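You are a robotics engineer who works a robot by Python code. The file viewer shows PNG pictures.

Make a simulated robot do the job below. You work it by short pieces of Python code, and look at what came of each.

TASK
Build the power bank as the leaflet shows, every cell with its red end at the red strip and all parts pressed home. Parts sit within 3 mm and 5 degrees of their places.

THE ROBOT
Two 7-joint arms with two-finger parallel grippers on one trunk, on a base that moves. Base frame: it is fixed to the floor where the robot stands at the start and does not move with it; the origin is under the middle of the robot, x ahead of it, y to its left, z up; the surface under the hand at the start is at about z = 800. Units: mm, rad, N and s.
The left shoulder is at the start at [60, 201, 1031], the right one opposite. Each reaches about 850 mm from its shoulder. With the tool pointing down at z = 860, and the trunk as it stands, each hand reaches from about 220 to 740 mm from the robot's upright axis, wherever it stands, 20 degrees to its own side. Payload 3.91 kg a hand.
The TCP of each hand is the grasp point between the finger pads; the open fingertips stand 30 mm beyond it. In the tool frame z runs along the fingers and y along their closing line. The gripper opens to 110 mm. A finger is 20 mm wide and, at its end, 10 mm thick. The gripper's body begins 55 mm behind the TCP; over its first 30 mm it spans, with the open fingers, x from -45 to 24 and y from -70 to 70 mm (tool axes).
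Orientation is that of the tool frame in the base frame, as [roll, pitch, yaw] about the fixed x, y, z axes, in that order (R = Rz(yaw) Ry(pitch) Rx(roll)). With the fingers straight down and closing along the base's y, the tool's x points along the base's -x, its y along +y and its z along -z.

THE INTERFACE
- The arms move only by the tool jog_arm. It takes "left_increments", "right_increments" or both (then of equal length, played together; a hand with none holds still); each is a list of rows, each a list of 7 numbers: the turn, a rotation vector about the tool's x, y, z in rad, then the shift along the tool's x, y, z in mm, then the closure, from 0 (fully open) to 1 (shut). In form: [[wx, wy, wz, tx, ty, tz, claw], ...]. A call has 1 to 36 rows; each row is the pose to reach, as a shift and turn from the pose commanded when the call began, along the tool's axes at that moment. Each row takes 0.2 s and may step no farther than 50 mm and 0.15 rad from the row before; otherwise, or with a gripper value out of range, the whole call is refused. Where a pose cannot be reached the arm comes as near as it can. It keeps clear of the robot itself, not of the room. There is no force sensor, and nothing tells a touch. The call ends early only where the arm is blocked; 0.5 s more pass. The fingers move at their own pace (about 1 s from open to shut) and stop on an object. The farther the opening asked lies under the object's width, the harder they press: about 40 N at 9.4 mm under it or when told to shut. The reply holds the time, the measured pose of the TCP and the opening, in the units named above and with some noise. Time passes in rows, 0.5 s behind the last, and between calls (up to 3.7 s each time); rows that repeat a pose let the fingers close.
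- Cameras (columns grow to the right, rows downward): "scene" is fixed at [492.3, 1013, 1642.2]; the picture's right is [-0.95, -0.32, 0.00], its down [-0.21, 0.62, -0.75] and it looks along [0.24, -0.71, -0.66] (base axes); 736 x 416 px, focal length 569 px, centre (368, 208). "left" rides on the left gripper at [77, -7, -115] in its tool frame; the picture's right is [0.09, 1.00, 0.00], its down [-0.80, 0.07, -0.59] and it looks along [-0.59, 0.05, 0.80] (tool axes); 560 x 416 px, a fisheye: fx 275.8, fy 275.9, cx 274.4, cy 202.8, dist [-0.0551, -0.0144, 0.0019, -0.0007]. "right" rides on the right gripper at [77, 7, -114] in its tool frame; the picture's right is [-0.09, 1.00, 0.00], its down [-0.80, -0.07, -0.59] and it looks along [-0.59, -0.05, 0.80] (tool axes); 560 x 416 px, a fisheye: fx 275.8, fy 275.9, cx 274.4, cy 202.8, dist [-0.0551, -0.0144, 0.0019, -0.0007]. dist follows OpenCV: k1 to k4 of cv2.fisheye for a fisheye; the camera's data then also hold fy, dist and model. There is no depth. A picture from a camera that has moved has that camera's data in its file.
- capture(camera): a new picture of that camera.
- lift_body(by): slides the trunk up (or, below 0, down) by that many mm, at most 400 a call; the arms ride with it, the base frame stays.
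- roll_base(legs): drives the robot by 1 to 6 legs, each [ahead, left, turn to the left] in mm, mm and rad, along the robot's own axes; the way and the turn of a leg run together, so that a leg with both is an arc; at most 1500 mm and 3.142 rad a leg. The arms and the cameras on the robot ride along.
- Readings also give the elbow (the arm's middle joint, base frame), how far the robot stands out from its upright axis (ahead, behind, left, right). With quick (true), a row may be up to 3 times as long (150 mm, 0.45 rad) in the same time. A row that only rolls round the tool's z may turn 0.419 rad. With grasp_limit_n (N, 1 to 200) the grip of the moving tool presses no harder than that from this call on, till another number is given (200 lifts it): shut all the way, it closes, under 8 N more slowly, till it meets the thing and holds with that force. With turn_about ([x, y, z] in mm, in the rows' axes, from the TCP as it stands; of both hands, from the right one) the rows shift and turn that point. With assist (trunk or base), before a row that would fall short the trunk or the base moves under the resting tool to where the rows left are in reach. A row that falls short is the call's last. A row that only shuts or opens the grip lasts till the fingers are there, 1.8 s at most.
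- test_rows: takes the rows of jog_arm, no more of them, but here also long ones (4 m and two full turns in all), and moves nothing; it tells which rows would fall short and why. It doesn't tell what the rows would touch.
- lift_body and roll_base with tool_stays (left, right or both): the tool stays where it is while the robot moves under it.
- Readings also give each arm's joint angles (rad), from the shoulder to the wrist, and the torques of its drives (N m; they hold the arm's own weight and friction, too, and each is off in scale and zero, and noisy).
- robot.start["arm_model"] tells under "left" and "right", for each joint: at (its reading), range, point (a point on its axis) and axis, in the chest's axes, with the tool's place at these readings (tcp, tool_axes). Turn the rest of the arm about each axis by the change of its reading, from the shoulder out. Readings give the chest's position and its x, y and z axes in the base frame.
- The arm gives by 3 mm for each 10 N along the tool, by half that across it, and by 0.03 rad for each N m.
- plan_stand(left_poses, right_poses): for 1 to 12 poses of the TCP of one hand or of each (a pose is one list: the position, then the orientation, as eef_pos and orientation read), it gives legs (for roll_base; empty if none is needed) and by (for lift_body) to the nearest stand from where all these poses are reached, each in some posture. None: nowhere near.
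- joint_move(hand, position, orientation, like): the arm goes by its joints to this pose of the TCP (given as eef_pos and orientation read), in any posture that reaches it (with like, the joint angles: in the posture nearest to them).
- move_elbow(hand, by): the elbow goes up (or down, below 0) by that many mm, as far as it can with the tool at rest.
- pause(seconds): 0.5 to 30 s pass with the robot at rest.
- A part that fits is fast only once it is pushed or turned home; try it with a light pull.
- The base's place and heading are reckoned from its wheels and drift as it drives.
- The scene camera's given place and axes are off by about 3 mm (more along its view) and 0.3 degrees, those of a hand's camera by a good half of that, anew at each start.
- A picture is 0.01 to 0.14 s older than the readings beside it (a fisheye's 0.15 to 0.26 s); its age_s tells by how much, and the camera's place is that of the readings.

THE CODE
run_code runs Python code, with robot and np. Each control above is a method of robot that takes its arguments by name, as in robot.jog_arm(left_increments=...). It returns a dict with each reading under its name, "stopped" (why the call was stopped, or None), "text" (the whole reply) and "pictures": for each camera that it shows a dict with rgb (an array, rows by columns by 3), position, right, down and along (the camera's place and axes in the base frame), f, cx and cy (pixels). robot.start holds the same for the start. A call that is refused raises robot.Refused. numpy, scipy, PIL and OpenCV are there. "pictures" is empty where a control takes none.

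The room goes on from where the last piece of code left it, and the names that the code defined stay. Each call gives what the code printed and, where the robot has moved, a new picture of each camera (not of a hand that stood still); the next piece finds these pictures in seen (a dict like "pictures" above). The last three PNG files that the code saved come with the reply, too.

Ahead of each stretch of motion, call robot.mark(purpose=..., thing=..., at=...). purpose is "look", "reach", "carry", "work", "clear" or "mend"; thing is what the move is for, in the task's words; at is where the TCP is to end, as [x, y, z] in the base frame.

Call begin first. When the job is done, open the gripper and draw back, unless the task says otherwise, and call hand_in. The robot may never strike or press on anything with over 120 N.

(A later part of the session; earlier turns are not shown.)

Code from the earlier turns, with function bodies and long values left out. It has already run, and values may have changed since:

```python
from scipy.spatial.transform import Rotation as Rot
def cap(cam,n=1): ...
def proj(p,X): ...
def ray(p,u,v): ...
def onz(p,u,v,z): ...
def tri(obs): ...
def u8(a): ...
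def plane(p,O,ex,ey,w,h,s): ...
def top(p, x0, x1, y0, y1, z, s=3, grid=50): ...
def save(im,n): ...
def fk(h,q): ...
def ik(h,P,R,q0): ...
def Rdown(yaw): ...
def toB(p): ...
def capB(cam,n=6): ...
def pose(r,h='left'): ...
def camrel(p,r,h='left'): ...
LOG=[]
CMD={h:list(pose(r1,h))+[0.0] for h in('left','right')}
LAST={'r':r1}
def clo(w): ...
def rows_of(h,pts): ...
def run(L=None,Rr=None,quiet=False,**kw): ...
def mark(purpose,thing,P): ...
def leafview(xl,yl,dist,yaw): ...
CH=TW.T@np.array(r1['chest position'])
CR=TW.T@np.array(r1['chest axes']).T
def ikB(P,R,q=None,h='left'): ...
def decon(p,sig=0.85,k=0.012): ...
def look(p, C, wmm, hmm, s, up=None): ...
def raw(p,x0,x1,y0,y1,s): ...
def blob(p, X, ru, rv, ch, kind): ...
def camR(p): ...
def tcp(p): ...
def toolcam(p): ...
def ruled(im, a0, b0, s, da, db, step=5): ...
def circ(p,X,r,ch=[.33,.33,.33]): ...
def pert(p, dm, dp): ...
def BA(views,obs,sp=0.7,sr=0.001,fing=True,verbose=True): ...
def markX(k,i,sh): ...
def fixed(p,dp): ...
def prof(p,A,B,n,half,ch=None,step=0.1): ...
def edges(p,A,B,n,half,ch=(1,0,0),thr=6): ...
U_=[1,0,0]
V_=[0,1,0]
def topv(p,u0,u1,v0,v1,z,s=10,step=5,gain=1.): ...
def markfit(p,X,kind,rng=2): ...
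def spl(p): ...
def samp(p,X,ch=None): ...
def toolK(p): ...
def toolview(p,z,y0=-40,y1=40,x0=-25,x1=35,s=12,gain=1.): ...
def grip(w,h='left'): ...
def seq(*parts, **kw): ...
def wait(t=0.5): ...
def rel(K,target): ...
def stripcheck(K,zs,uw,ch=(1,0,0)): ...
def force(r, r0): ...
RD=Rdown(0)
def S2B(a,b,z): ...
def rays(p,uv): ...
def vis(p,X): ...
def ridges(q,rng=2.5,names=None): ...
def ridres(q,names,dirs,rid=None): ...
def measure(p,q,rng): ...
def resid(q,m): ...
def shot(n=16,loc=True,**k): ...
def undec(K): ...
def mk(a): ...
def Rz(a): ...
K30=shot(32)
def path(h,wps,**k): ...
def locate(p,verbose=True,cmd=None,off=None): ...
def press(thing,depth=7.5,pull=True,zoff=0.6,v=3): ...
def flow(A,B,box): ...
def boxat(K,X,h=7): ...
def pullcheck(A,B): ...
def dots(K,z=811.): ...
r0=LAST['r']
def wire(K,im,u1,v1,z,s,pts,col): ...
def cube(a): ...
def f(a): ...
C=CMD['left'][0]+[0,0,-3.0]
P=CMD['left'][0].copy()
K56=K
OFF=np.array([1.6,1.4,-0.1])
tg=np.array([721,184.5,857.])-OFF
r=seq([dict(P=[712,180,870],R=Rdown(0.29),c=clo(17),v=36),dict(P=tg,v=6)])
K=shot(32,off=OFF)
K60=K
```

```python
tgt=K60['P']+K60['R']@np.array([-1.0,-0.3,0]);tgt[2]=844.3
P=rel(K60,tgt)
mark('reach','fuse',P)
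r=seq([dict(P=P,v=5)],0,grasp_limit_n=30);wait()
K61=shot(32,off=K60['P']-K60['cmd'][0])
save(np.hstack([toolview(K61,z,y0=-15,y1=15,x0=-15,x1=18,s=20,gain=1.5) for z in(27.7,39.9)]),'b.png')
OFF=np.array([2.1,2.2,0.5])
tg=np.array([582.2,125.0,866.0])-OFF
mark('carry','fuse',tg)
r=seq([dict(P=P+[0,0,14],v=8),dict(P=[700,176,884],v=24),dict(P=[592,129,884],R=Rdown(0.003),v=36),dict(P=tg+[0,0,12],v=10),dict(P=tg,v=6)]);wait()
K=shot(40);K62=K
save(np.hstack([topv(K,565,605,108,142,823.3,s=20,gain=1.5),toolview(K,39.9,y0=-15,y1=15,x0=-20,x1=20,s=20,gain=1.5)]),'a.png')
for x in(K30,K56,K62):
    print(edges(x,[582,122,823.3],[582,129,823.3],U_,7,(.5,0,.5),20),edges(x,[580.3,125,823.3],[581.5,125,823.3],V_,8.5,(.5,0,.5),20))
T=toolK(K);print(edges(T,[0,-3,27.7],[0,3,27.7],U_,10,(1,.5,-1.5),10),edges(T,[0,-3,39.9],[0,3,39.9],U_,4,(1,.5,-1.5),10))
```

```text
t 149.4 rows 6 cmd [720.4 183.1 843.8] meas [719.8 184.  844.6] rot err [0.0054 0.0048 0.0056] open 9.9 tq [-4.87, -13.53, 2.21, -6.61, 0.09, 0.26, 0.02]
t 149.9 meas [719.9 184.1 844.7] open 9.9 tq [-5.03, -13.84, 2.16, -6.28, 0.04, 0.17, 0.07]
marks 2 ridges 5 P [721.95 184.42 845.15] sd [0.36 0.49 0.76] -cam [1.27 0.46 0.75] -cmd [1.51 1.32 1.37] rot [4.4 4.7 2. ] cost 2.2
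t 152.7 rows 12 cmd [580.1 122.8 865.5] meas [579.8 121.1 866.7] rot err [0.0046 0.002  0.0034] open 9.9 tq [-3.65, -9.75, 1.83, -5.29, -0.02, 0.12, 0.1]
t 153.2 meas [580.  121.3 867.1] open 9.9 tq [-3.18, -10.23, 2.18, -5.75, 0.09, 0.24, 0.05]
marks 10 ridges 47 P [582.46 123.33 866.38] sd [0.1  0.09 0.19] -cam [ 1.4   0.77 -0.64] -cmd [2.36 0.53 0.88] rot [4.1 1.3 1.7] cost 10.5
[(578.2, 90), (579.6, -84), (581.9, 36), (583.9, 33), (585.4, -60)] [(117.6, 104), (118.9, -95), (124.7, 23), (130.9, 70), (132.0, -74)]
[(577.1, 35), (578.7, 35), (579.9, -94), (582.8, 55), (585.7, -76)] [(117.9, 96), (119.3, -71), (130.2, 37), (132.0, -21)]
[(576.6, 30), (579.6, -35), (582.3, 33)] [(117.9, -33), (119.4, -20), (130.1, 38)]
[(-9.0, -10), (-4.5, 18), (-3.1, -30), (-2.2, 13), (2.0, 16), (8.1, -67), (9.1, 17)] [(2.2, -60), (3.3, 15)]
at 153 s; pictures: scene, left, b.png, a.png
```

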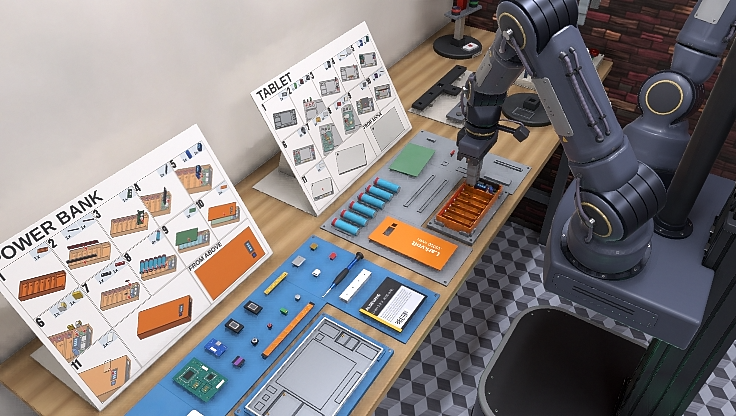

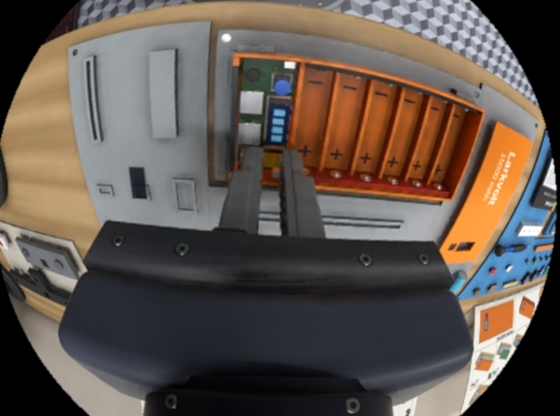

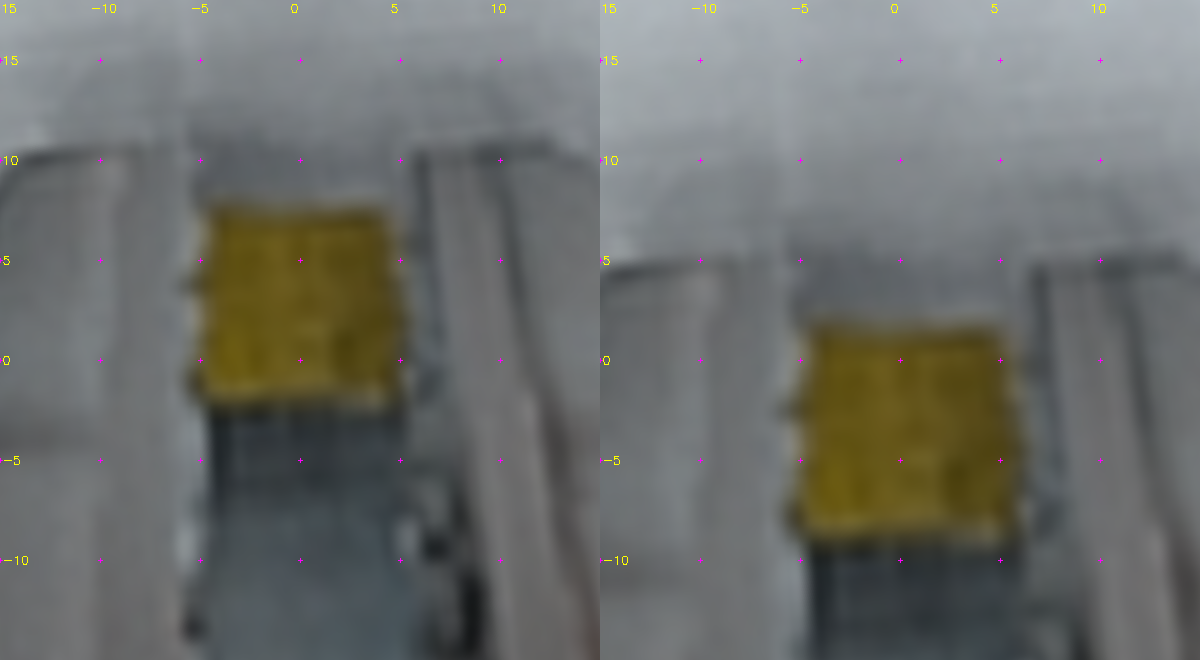

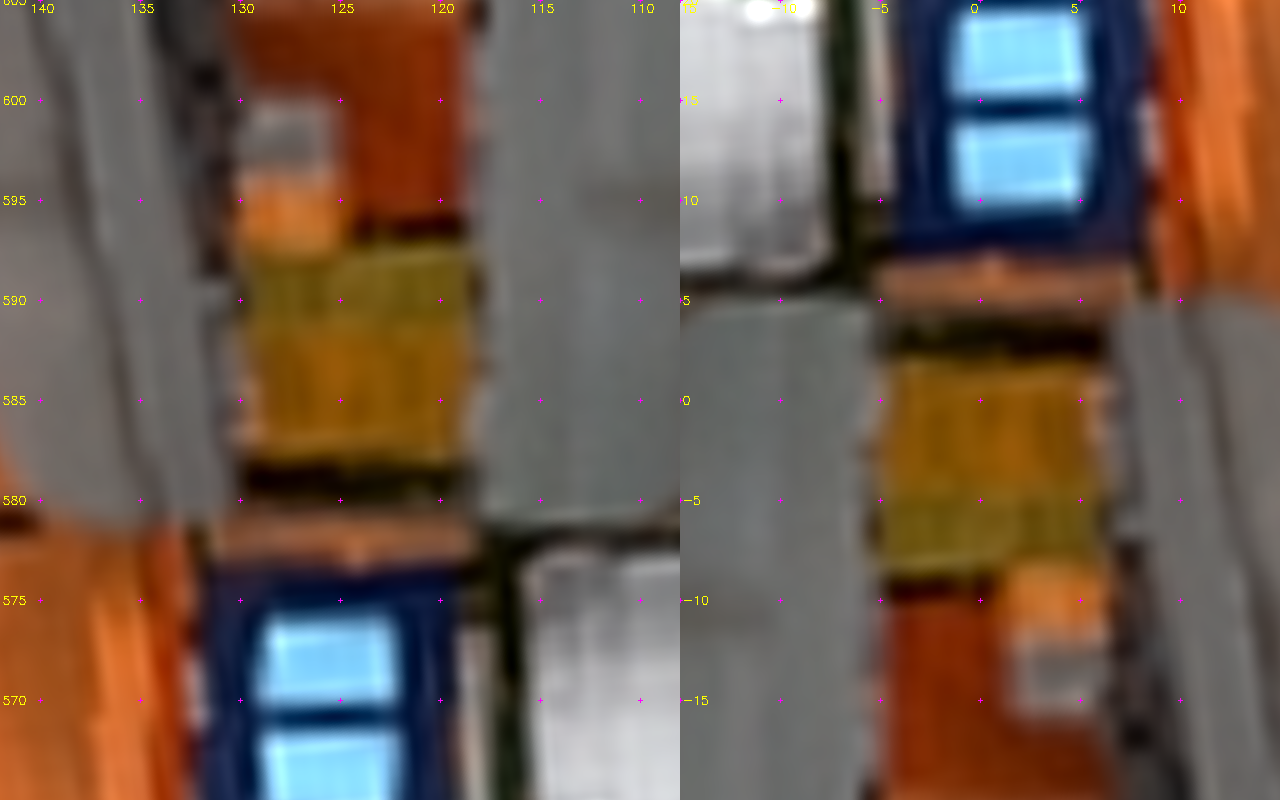

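```python
tg=rel(K62,[581.8,124.85,864.7])
mark('carry','fuse',tg)
r=seq([dict(P=tg,v=1.5)]);r0=wait()
K=shot(32);K63=K
save(np.hstack([topv(K,565,605,108,142,823.3,s=20,gain=1.5),toolview(K,40.4,y0=-15,y1=15,x0=-20,x1=20,s=20,gain=1.5)]),'a.png')
```

```text
t 154.0 rows 3 cmd [579.4 124.3 863.8] meas [579.3 123.9 863.5] rot err [0.0046 0.002  0.0034] open 9.9 tq [-3.32, -9.67, 1.98, -5.27, 0.01, 0.13, 0.05]
t 154.5 meas [579.3 123.6 863.6] open 9.9 tq [-3.52, -10.01, 2.06, -5.55, 0.04, 0.2, 0.07]
marks 10 ridges 47 P [582.22 125.81 864.18] sd [0.09 0.09 0.18] -cam [1.19 1.63 0.61] -cmd [2.77 1.49 0.36] rot [3.8 0.6 1.3] cost 11.1
at 155 s; pictures: scene, a.png
```

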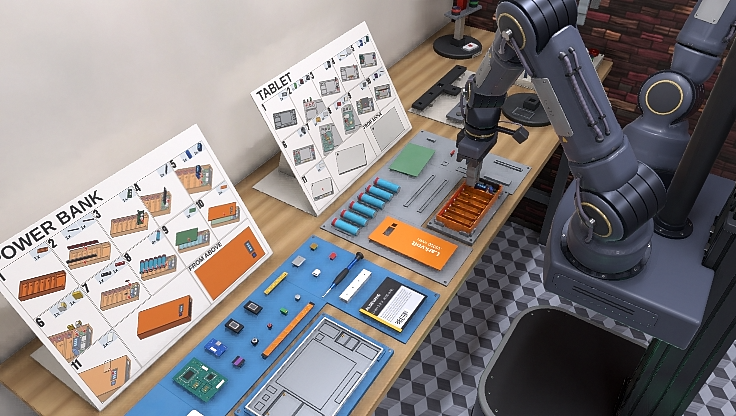

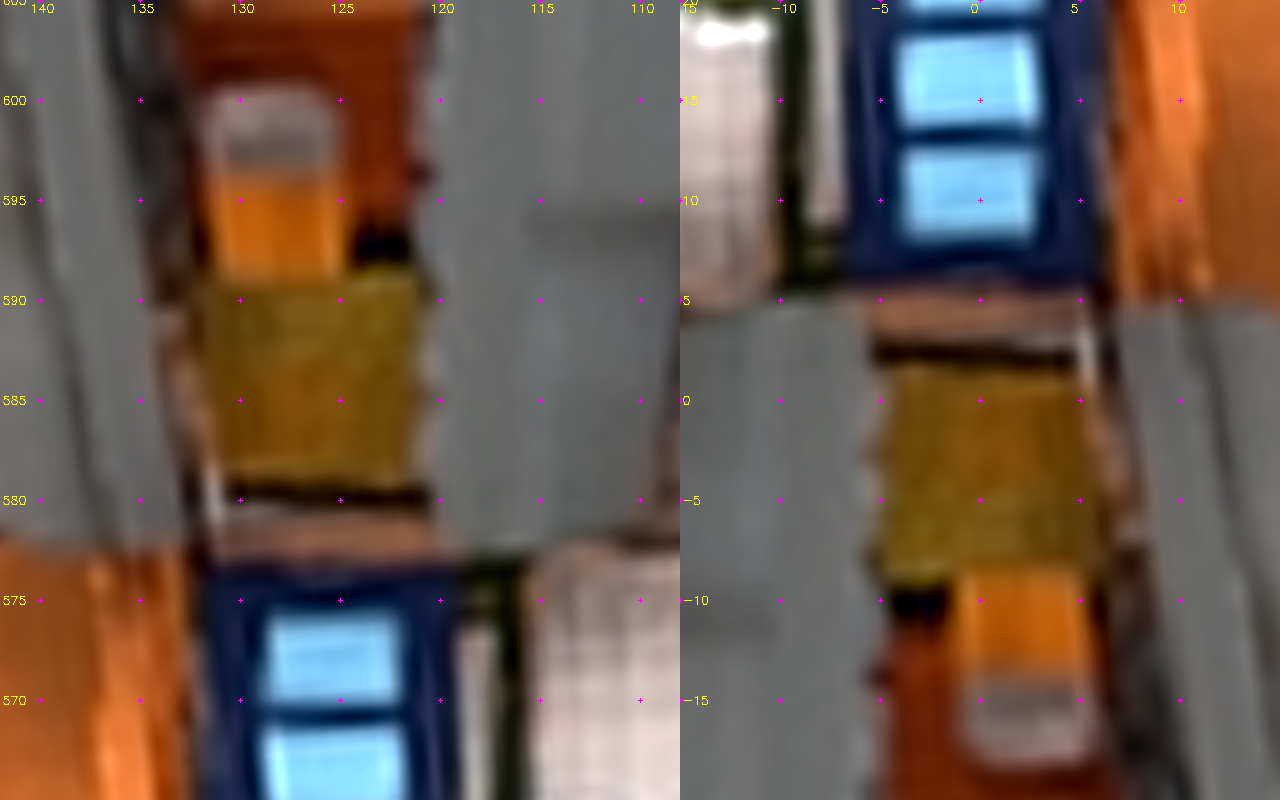

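```python
tg=CMD['left'][0]+[-0.5,-0.8,-0.2]
mark('carry','fuse',tg)
r=run([(tg,CMD['left'][1],1.0)]);r0=wait()
K=shot(32);K64=K
save(np.hstack([topv(K,565,605,108,142,823.3,s=20,gain=1.5),toolview(K,40.4,y0=-15,y1=15,x0=-20,x1=20,s=20,gain=1.5)]),'a.png')
```

```text
t 154.9 rows 1 cmd [578.9 123.5 863.6] meas [578.5 123.6 864.3] rot err [0.0046 0.002  0.0034] open 9.9 tq [-3.49, -9.77, 1.97, -5.02, 0.06, 0.21, 0.09]
t 155.4 meas [578.4 123.6 864.3] open 9.9 tq [-3.32, -9.48, 1.91, -5.27, 0.03, 0.21, 0.07]
marks 10 ridges 46 P [581.64 125.32 863.99] sd [0.09 0.09 0.19] -cam [ 1.04  2.25 -1.2 ] -cmd [2.7  1.8  0.37] rot [3.9 0.5 1.3] cost 9.6
at 155 s; pictures: scene, a.png
```

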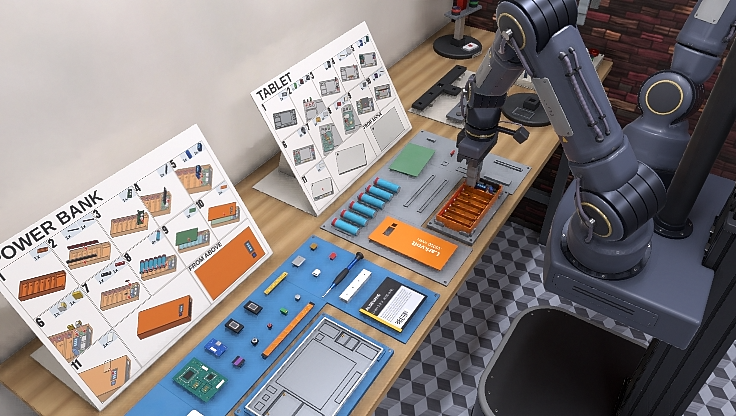

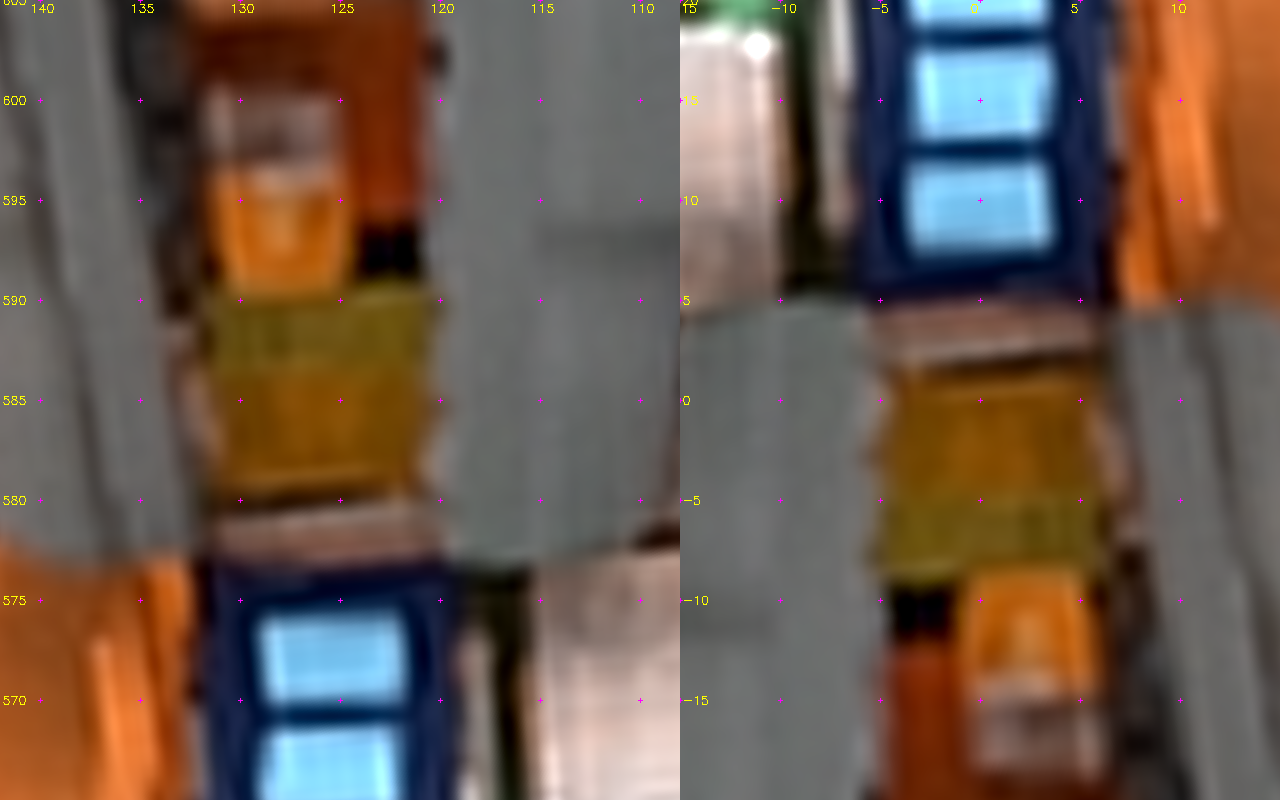

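```python
A=CMD['left'][0]+[0,-0.55,0];R=CMD['left'][1]
mark('carry','fuse',A+[0,0,-3.3])
r=run([(A,R,1.0)]+[(A+[0,0,-d],R,1.0) for d in(0.6,1.5,2.5,3.3)]);r=wait();print(force(r,r0))
K=shot(32);K65=K
save(np.hstack([topv(K,565,605,108,142,823.3,s=20,gain=1.5),toolview(K,40.4,y0=-15,y1=15,x0=-20,x1=20,s=20,gain=1.5)]),'a.png')
```

```text
t 156.8 rows 5 cmd [578.9 123.  860.3] meas [578.3 122.7 863.9] rot err [0.0046 0.002  0.0034] open 9.9 tq [-2.31, -7.43, 1.48, -4.58, 0.05, 0.26, 0.03]
t 157.3 meas [578.3 122.7 863.9] open 9.9 tq [-2.62, -7.92, 1.27, -4.28, -0.03, 0.15, 0.06]
[-0.4 -0.1  5.8]
marks 10 ridges 45 P [581.65 124.04 863.63] sd [0.1  0.09 0.2 ] -cam [2.29 1.56 0.15] -cmd [2.71 1.07 3.31] rot [3.5 1.6 1.3] cost 12.9
at 157 s; pictures: scene, a.png
```

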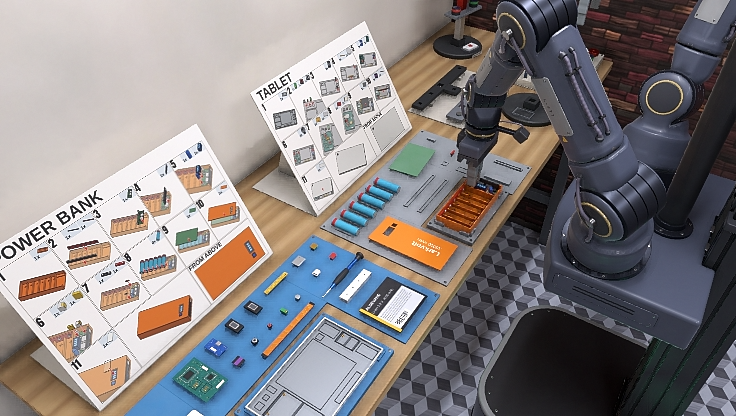

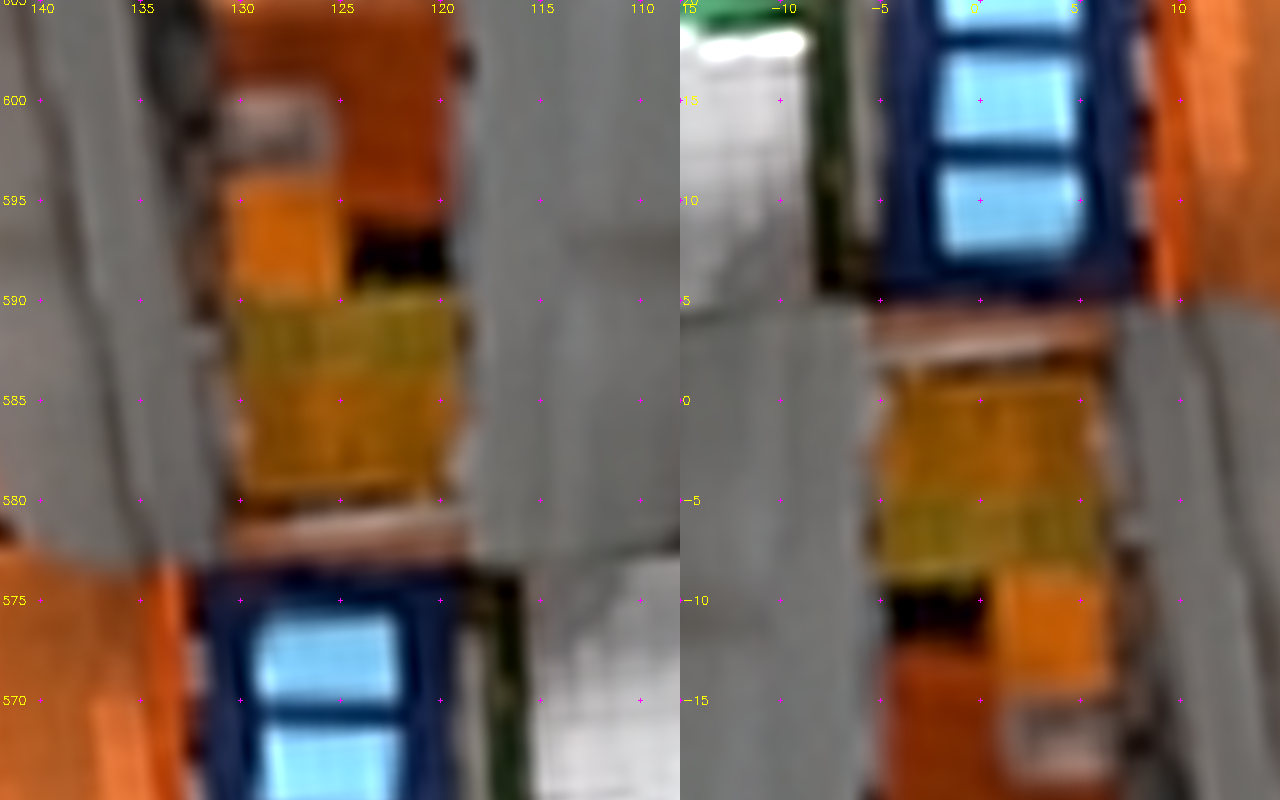

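```python
A=CMD['left'][0]+[0,0,1.7];R=CMD['left'][1]
mark('mend','fuse',A+[0,0.8,-1.7])
r=run([(A,R,1.0),(A+[0,.3,0],R,1.0),(A+[0,.6,0],R,1.0),(A+[0,.85,0],R,1.0)]);r=wait();print(force(r,r0))
K=shot(32);K66=K
save(np.hstack([topv(K,565,605,108,142,823.3,s=20,gain=1.5),toolview(K,40.4,y0=-15,y1=15,x0=-20,x1=20,s=20,gain=1.5)]),'a.png')
```

```text
t 158.2 rows 4 cmd [578.9 123.8 862. ] meas [577.8 122.9 864.2] rot err [0.0036 0.002  0.0034] open 9.9 tq [-2.28, -9.84, 1.25, -4.7, -0.14, 0.47, 0.01]
t 158.7 meas [577.9 123.  864.2] open 9.9 tq [-2.64, -9.37, 0.98, -4.7, -0.18, 0.62, 0.04]
[-0.  -2.5  0.7]
marks 10 ridges 46 P [581.25 124.22 863.77] sd [0.1  0.09 0.19] -cam [ 3.38  0.17 -0.56] -cmd [2.31 0.4  1.75] rot [2.4 0.9 2.1] cost 12.0
at 159 s; pictures: scene, a.png
```

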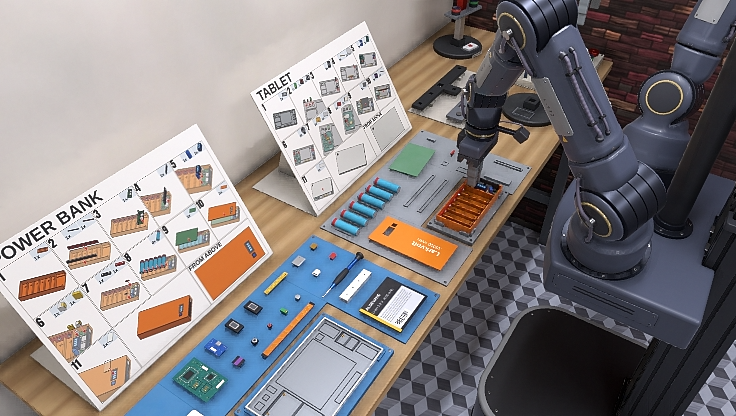

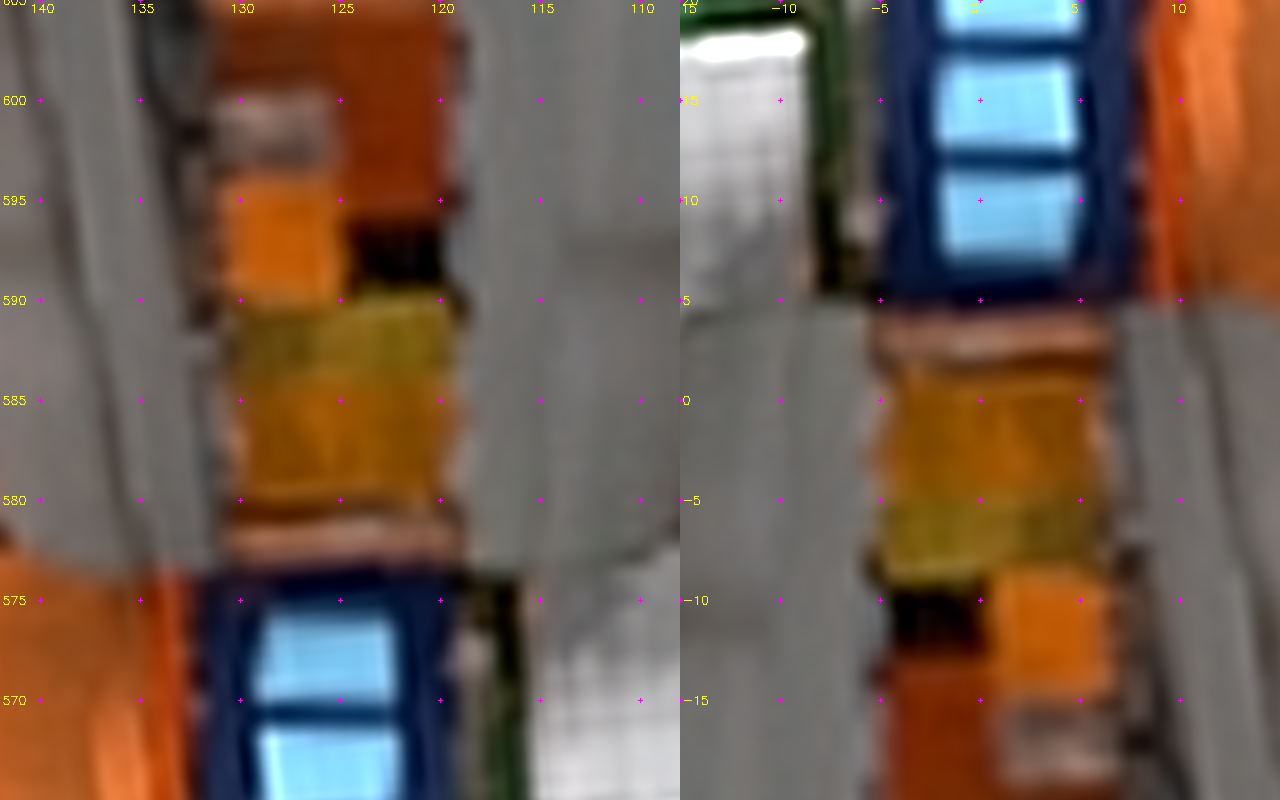

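```python
A=CMD['left'][0].copy()
r=run([(A+[0.2,0,0.5],R,1.0),(A+[0.4,0.15,0.7],R,1.0)]);r=wait();print(force(r,r0))
K=shot(32);K67=K
save(np.hstack([topv(K,565,605,108,142,823.3,s=20,gain=1.5),toolview(K,40.4,y0=-15,y1=15,x0=-20,x1=20,s=20,gain=1.5)]),'a.png')
```

```text
t 159.2 rows 2 cmd [579.3 124.  862.7] meas [577.9 123.1 864.2] rot err [0.0036 0.002  0.0034] open 9.9 tq [-2.57, -9.35, 1.01, -4.73, -0.19, 0.63, 0.06]
t 159.7 meas [577.9 123.1 864.2] open 9.9 tq [-2.55, -9.4, 1.02, -4.66, -0.19, 0.65, 0.05]
[ 0.1 -2.6  0.6]
marks 11 ridges 45 P [581.24 124.22 863.8 ] sd [0.1  0.09 0.19] -cam [ 3.39  0.18 -0.51] -cmd [1.89 0.25 1.08] rot [2.4 1.2 2.1] cost 14.6
at 160 s; pictures: scene, a.png
```

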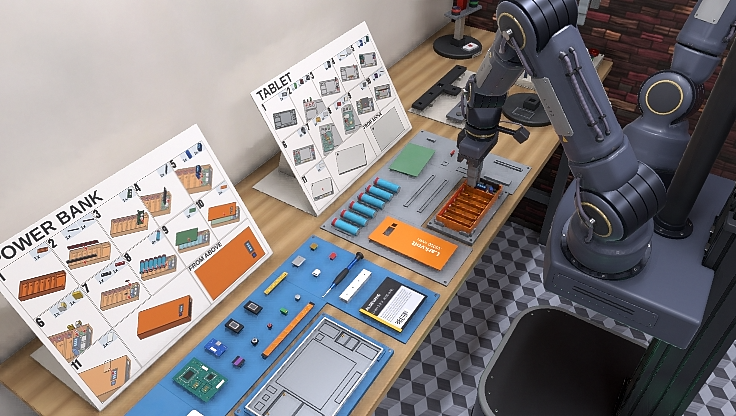

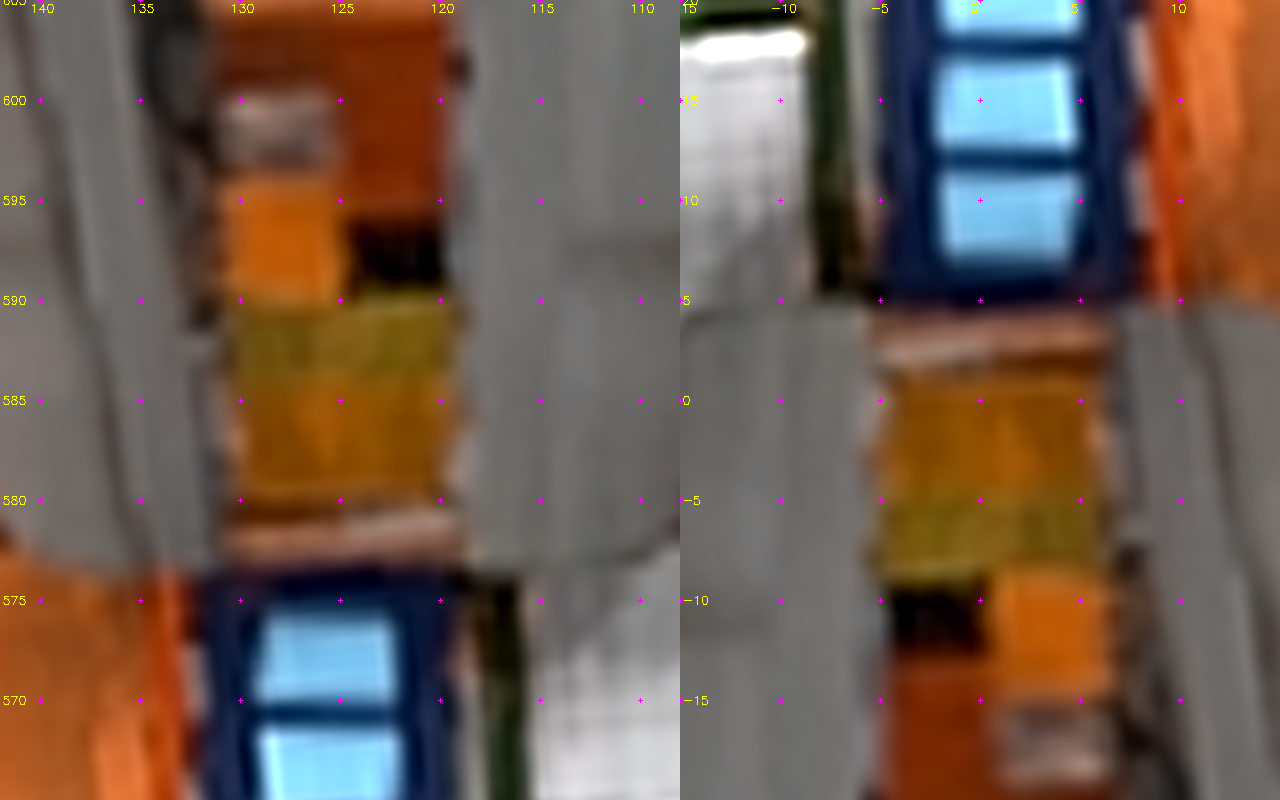

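```python
for c,R_,rr in LOG[-16:]:
    q=np.array(rr['left_joint angles']);p,Rf,_=fk('left',q);Pf=CH+CR@p
    print(np.round(c,2),q,np.round(Pf-c,2),np.round(pose(rr)[0]-c,1),rr['chest position'],rr['left_joint torques'])
print(LAST['r']['text'])
q=np.array(LAST['r']['left_joint angles'])
for i in range(7):
    d=np.zeros(7);d[i]=1e-3;print(i+1,np.round(CR@(fk('left',q+d)[0]-fk('left',q)[0]),2))
```

```text
[632.66  -8.37 840.95] [-0.178  1.138  0.682  1.578 -1.054  1.124 -1.791] [-0.84  0.31  2.85] [-1. -1. -0.] [218.5, 14.6, 1031.2] [-5.24, -14.63, 5.14, -4.55, 0.07, 0.13, 0.12]
[582.75 106.4  867.2 ] [-0.428  0.684  0.077  1.986 -0.56   0.726  0.963] [-1.17  0.55  2.7 ] [-1.9  0.6  1.7] [218.1, 14.1, 1030.4] [-3.03, -9.66, 1.78, -5.29, -0.05, 0.11, 0.02]
[582.9  106.06 865.19] [-0.428  0.689  0.075  1.988 -0.564  0.721  0.963] [-1.81  1.24  2.49] [ 0.  -0.8  0.4] [218.1, 14.1, 1030.4] [-3.4, -10.46, 2.03, -5.68, 0.05, 0.18, 0.06]
[582.9  106.06 865.19] [-0.426  0.688  0.075  1.99  -0.564  0.712  0.963] [-1.21  0.67  2.26] [-0.5 -0.5  1.6] [218.1, 14.1, 1030.4] [-3.39, -10.07, 2.08, -5.61, 0.06, 0.16, 0.06]
[582.86  98.52 862.3 ] [-0.443  0.707  0.075  1.979 -0.562  0.71   0.979] [-1.99  0.34  2.49] [-1.6 -0.6  1.8] [218.0, 14.1, 1030.4] [-3.47, -9.54, 1.42, -4.77, -0.04, 0.27, 0.11]
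[582.86  98.52 859.3 ] [-0.443  0.714  0.072  1.979 -0.567  0.702  0.983] [-1.48  0.23  2.82] [-1.4 -0.8  1.1] [218.1, 14.0, 1030.4] [-3.46, -8.93, 1.45, -4.54, 0.08, 0.47, 0.12]
[582.86  98.52 850.8 ] [-0.447  0.723  0.066  1.977 -0.571  0.696  0.986] [-0.89 -0.11  8.46] [-1.8 -0.4  8.1] [216.8, 13.8, 1032.1] [-2.33, -4.8, 0.56, -3.53, 0.02, -0.28, 0.1]
[585.6 109.8 879.2] [-0.419  0.654  0.084  1.979 -0.541  0.757  0.93 ] [-1.46  0.88  1.75] [-1.2  0.7  0. ] [216.9, 14.5, 1033.2] [-3.3, -10.12, 1.93, -5.94, 0.03, 0.23, 0.04]
[719.4 183.1 857.1] [-0.185  0.819  0.021  1.578 -0.475  0.876  0.829] [-2.27  0.03  2.41] [-1.5 -0.7  0.8] [217.2, 14.5, 1032.8] [-5.17, -13.24, 2.18, -6.34, 0.03, 0.17, 0.09]
[720.44 183.1  843.79] [-0.18   0.846  0.014  1.571 -0.48   0.855  0.829] [-1.16  0.39  4.02] [-0.6  0.9  0.8] [217.3, 14.5, 1032.7] [-4.87, -13.53, 2.21, -6.61, 0.09, 0.26, 0.02]
[580.1 122.8 865.5] [-0.386  0.66   0.084  2.019 -0.579  0.714  0.958] [-1.32 -0.47  2.81] [-0.3 -1.7  1.2] [216.9, 14.5, 1033.1] [-3.65, -9.75, 1.83, -5.29, -0.02, 0.12, 0.1]
[579.44 124.32 863.82] [-0.382  0.661  0.079  2.025 -0.583  0.705  0.955] [-1.    0.61  2.23] [-0.1 -0.5 -0.3] [216.9, 14.5, 1033.1] [-3.32, -9.67, 1.98, -5.27, 0.01, 0.13, 0.05]
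[578.94 123.52 863.62] [-0.384  0.661  0.079  2.026 -0.583  0.703  0.956] [-0.85  0.65  2.47] [-0.5  0.1  0.7] [216.9, 14.5, 1033.2] [-3.49, -9.77, 1.97, -5.02, 0.06, 0.21, 0.09]
[578.94 122.97 860.32] [-0.386  0.665  0.079  2.023 -0.583  0.703  0.958] [-0.5   0.02  5.19] [-0.6 -0.3  3.6] [216.6, 14.5, 1033.2] [-2.31, -7.43, 1.48, -4.58, 0.05, 0.26, 0.03]
[578.94 123.82 862.02] [-0.386  0.663  0.079  2.026 -0.581  0.702  0.96 ] [-1.49 -0.63  3.63] [-1.1 -1.   2.2] [216.8, 14.4, 1033.1] [-2.28, -9.84, 1.25, -4.7, -0.14, 0.47, 0.01]
[579.34 123.97 862.72] [-0.384  0.661  0.079  2.026 -0.581  0.7    0.958] [-1.11 -0.46  3.37] [-1.5 -0.9  1.5] [216.8, 14.3, 1033.1] [-2.57, -9.35, 1.01, -4.73, -0.19, 0.63, 0.06]
clock: 159.7
left_eef_pos: [590.3, -25.5, 864.2]
left_orientation: [3.138, -0.002, 2.895]
left_opening: 9.9
left_joint angles: [-0.384, 0.661, 0.079, 2.026, -0.581, 0.7, 0.958]
left_joint torques: [-2.55, -9.4, 1.02, -4.66, -0.19, 0.65, 0.05]
left_elbow: [515.9, 163.6, 1309.4]
right_eef_pos: [417.7, -459.6, 1104.8]
right_orientation: [3.141, -0.001, 2.882]
right_opening: 109.9
right_joint angles: [0.161, -0.12, -0.182, 1.696, -0.353, 1.45, -0.319]
right_joint torques: [-1.55, -5.5, 2.86, -7.08, 0.05, 0.06, 0.07]
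right_elbow: [157.1, -290.8, 1347.4]
trunk travel left (down, up): [-475.0, 115.0]
robot x, y, heading: [216.0, 18.2, -0.259]
stands out: [427.0, 287.0, 292.0, 479.0]
chest position: [216.8, 14.3, 1033.1]
chest axes: [[0.9666, -0.2562, -0.0012], [0.2562, 0.9666, 0.001], [0.0009, -0.0012, 1.0]]
1 [ 0.08  0.29 -0.11]
2 [-0.19 -0.04 -0.32]
3 [-0.11 -0.35  0.1 ]
4 [-0.42  0.15 -0.17]
5 [-0.11 -0.08  0.  ]
6 [-0.12  0.17 -0.  ]
7 [ 0.  0. -0.]
at 160 s; pictures: none, as the robot has not moved
```

```python
A=CMD['left'][0]+[0,-0.3,1.6]
mark('mend','fuse',A)
r=run([(A,R,1.0)]);r=wait();print(force(r,r0))
K=shot(32);K68=K
save(np.hstack([topv(K,565,605,108,142,823.3,s=20,gain=1.5),toolview(K,40.4,y0=-15,y1=15,x0=-20,x1=20,s=20,gain=1.5)]),'a.png')
```

```text
t 160.3 rows 1 cmd [579.3 123.7 864.3] meas [578.9 123.  865.9] rot err [0.0046 0.002  0.0034] open 9.9 tq [-3.8, -9.89, 2.21, -5.75, 0.12, 0.26, 0.03]
t 160.8 meas [579.  122.6 865.9] open 9.9 tq [-3.44, -9.77, 2.0, -5.45, 0.04, 0.18, 0.07]
[-0.1  0.1 -0.8]
marks 10 ridges 46 P [581.8  124.44 865.36] sd [0.08 0.09 0.18] -cam [2.22 0.88 0.26] -cmd [2.45 0.77 1.04] rot [5.2 0.3 1.6] cost 7.6
at 161 s; pictures: scene, a.png
```

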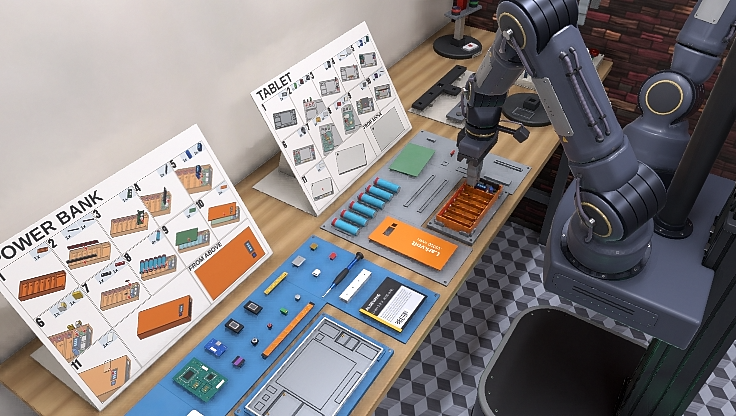

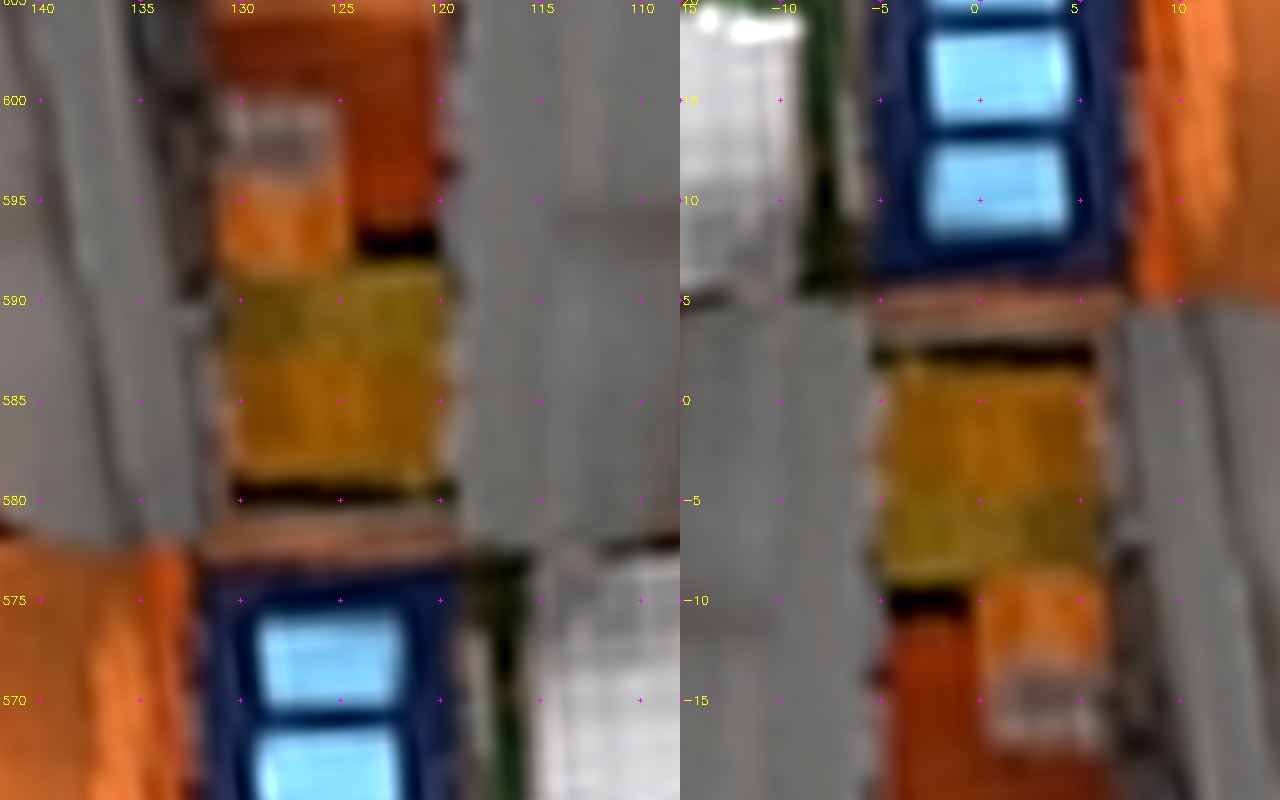

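```python
A=CMD['left'][0]+[0,0.3,0]
mark('mend','fuse',A+[0,0,-3.6])
r=run([(A+[0,0,-d],R,1.0) for d in(0.9,1.8,2.7,3.6)]);r=wait();print(force(r,r0))
K=shot(32);K69=K
save(np.hstack([topv(K,565,605,108,142,823.3,s=20,gain=1.5),toolview(K,40.4,y0=-15,y1=15,x0=-20,x1=20,s=20,gain=1.5)]),'a.png')
```

```text
t 161.7 rows 4 cmd [579.3 124.  860.7] meas [579.  124.1 863.7] rot err [0.0036 0.002  0.0034] open 9.9 tq [-2.58, -8.33, 1.76, -5.17, 0.07, 0.24, 0.02]
t 162.2 meas [578.5 124.2 863.6] open 9.9 tq [-2.6, -7.92, 1.39, -4.15, 0.07, 0.23, 0.05]
[ 0.3 -0.   5.4]
marks 10 ridges 47 P [582.17 125.31 863.84] sd [0.09 0.09 0.19] -cam [ 2.74  0.93 -0.56] -cmd [2.82 1.34 3.12] rot [2.4 0.2 2.5] cost 11.5
at 162 s; pictures: scene, a.png
```

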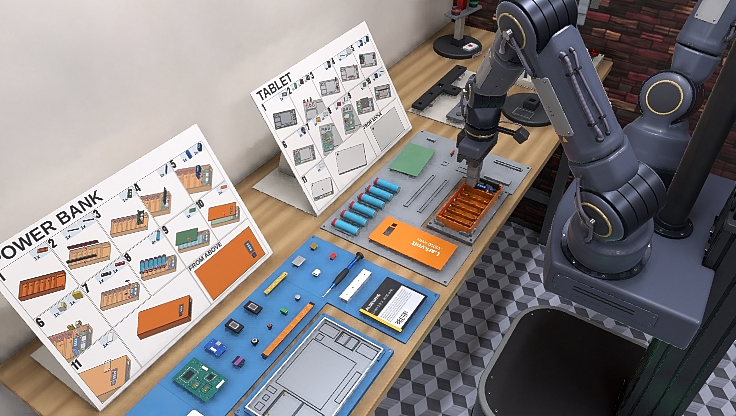

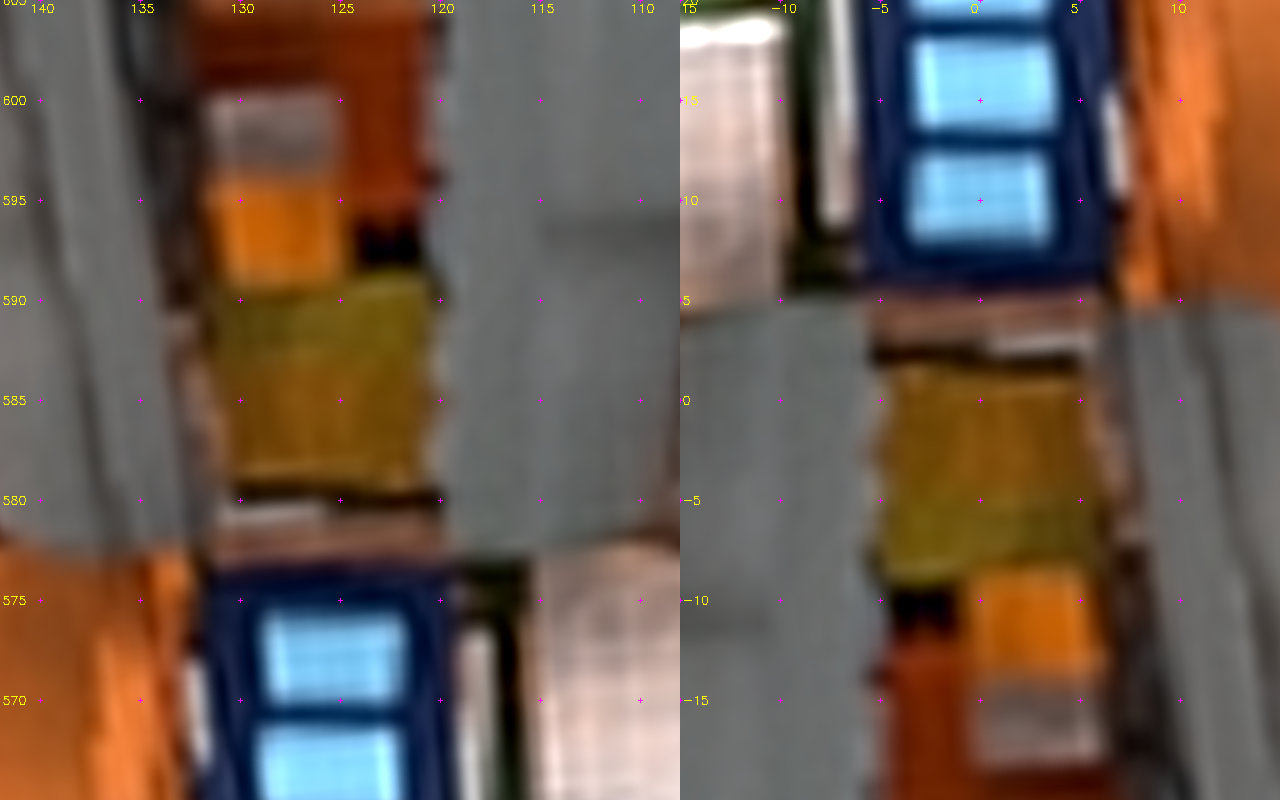

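```python
import inspect
K=shot(16)
print(K['P'], Rot.from_matrix(K['R']@RD.T).as_rotvec())
save(topv(K,565,605,100,145,823.3,s=20,gain=1.5),'a.png')
save(raw(K) if False else toolview(K,40.4,y0=-25,y1=25,x0=-20,x1=25,s=18,gain=1.5),'b.png')
from PIL import Image
Image.fromarray(np.clip(K['rgb'],0,255).astype(np.uint8)).resize((1120,832),Image.BICUBIC).save('c.png')
print(LAST['r']['text'])
```

```text
marks 10 ridges 47 P [582.16 125.31 863.84] sd [0.09 0.09 0.19] -cam [ 2.73  0.93 -0.56] -cmd [2.82 1.34 3.12] rot [2.4 0.2 2.5] cost 11.8
[582.16365231 125.30846179 863.83536678] [0.00241252 0.00019122 0.00548557]
clock: 162.2
left_eef_pos: [591.2, -24.6, 863.6]
left_orientation: [3.138, -0.002, 2.895]
left_opening: 9.9
left_joint angles: [-0.382, 0.661, 0.077, 2.026, -0.583, 0.7, 0.955]
left_joint torques: [-2.6, -7.92, 1.39, -4.15, 0.07, 0.23, 0.05]
left_elbow: [518.0, 163.1, 1307.9]
right_eef_pos: [417.8, -459.4, 1104.8]
right_orientation: [3.141, -0.001, 2.882]
right_opening: 109.9
right_joint angles: [0.161, -0.12, -0.182, 1.696, -0.353, 1.45, -0.319]
right_joint torques: [-1.51, -5.57, 2.84, -6.99, 0.07, 0.06, 0.08]
right_elbow: [157.1, -290.8, 1347.4]
trunk travel left (down, up): [-475.0, 115.0]
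robot x, y, heading: [216.0, 18.2, -0.259]
stands out: [427.0, 287.0, 292.0, 479.0]
chest position: [216.6, 14.5, 1033.2]
chest axes: [[0.9666, -0.2562, -0.001], [0.2562, 0.9666, 0.0008], [0.0008, -0.001, 1.0]]
at 162 s; pictures: a.png, b.png, c.png
```

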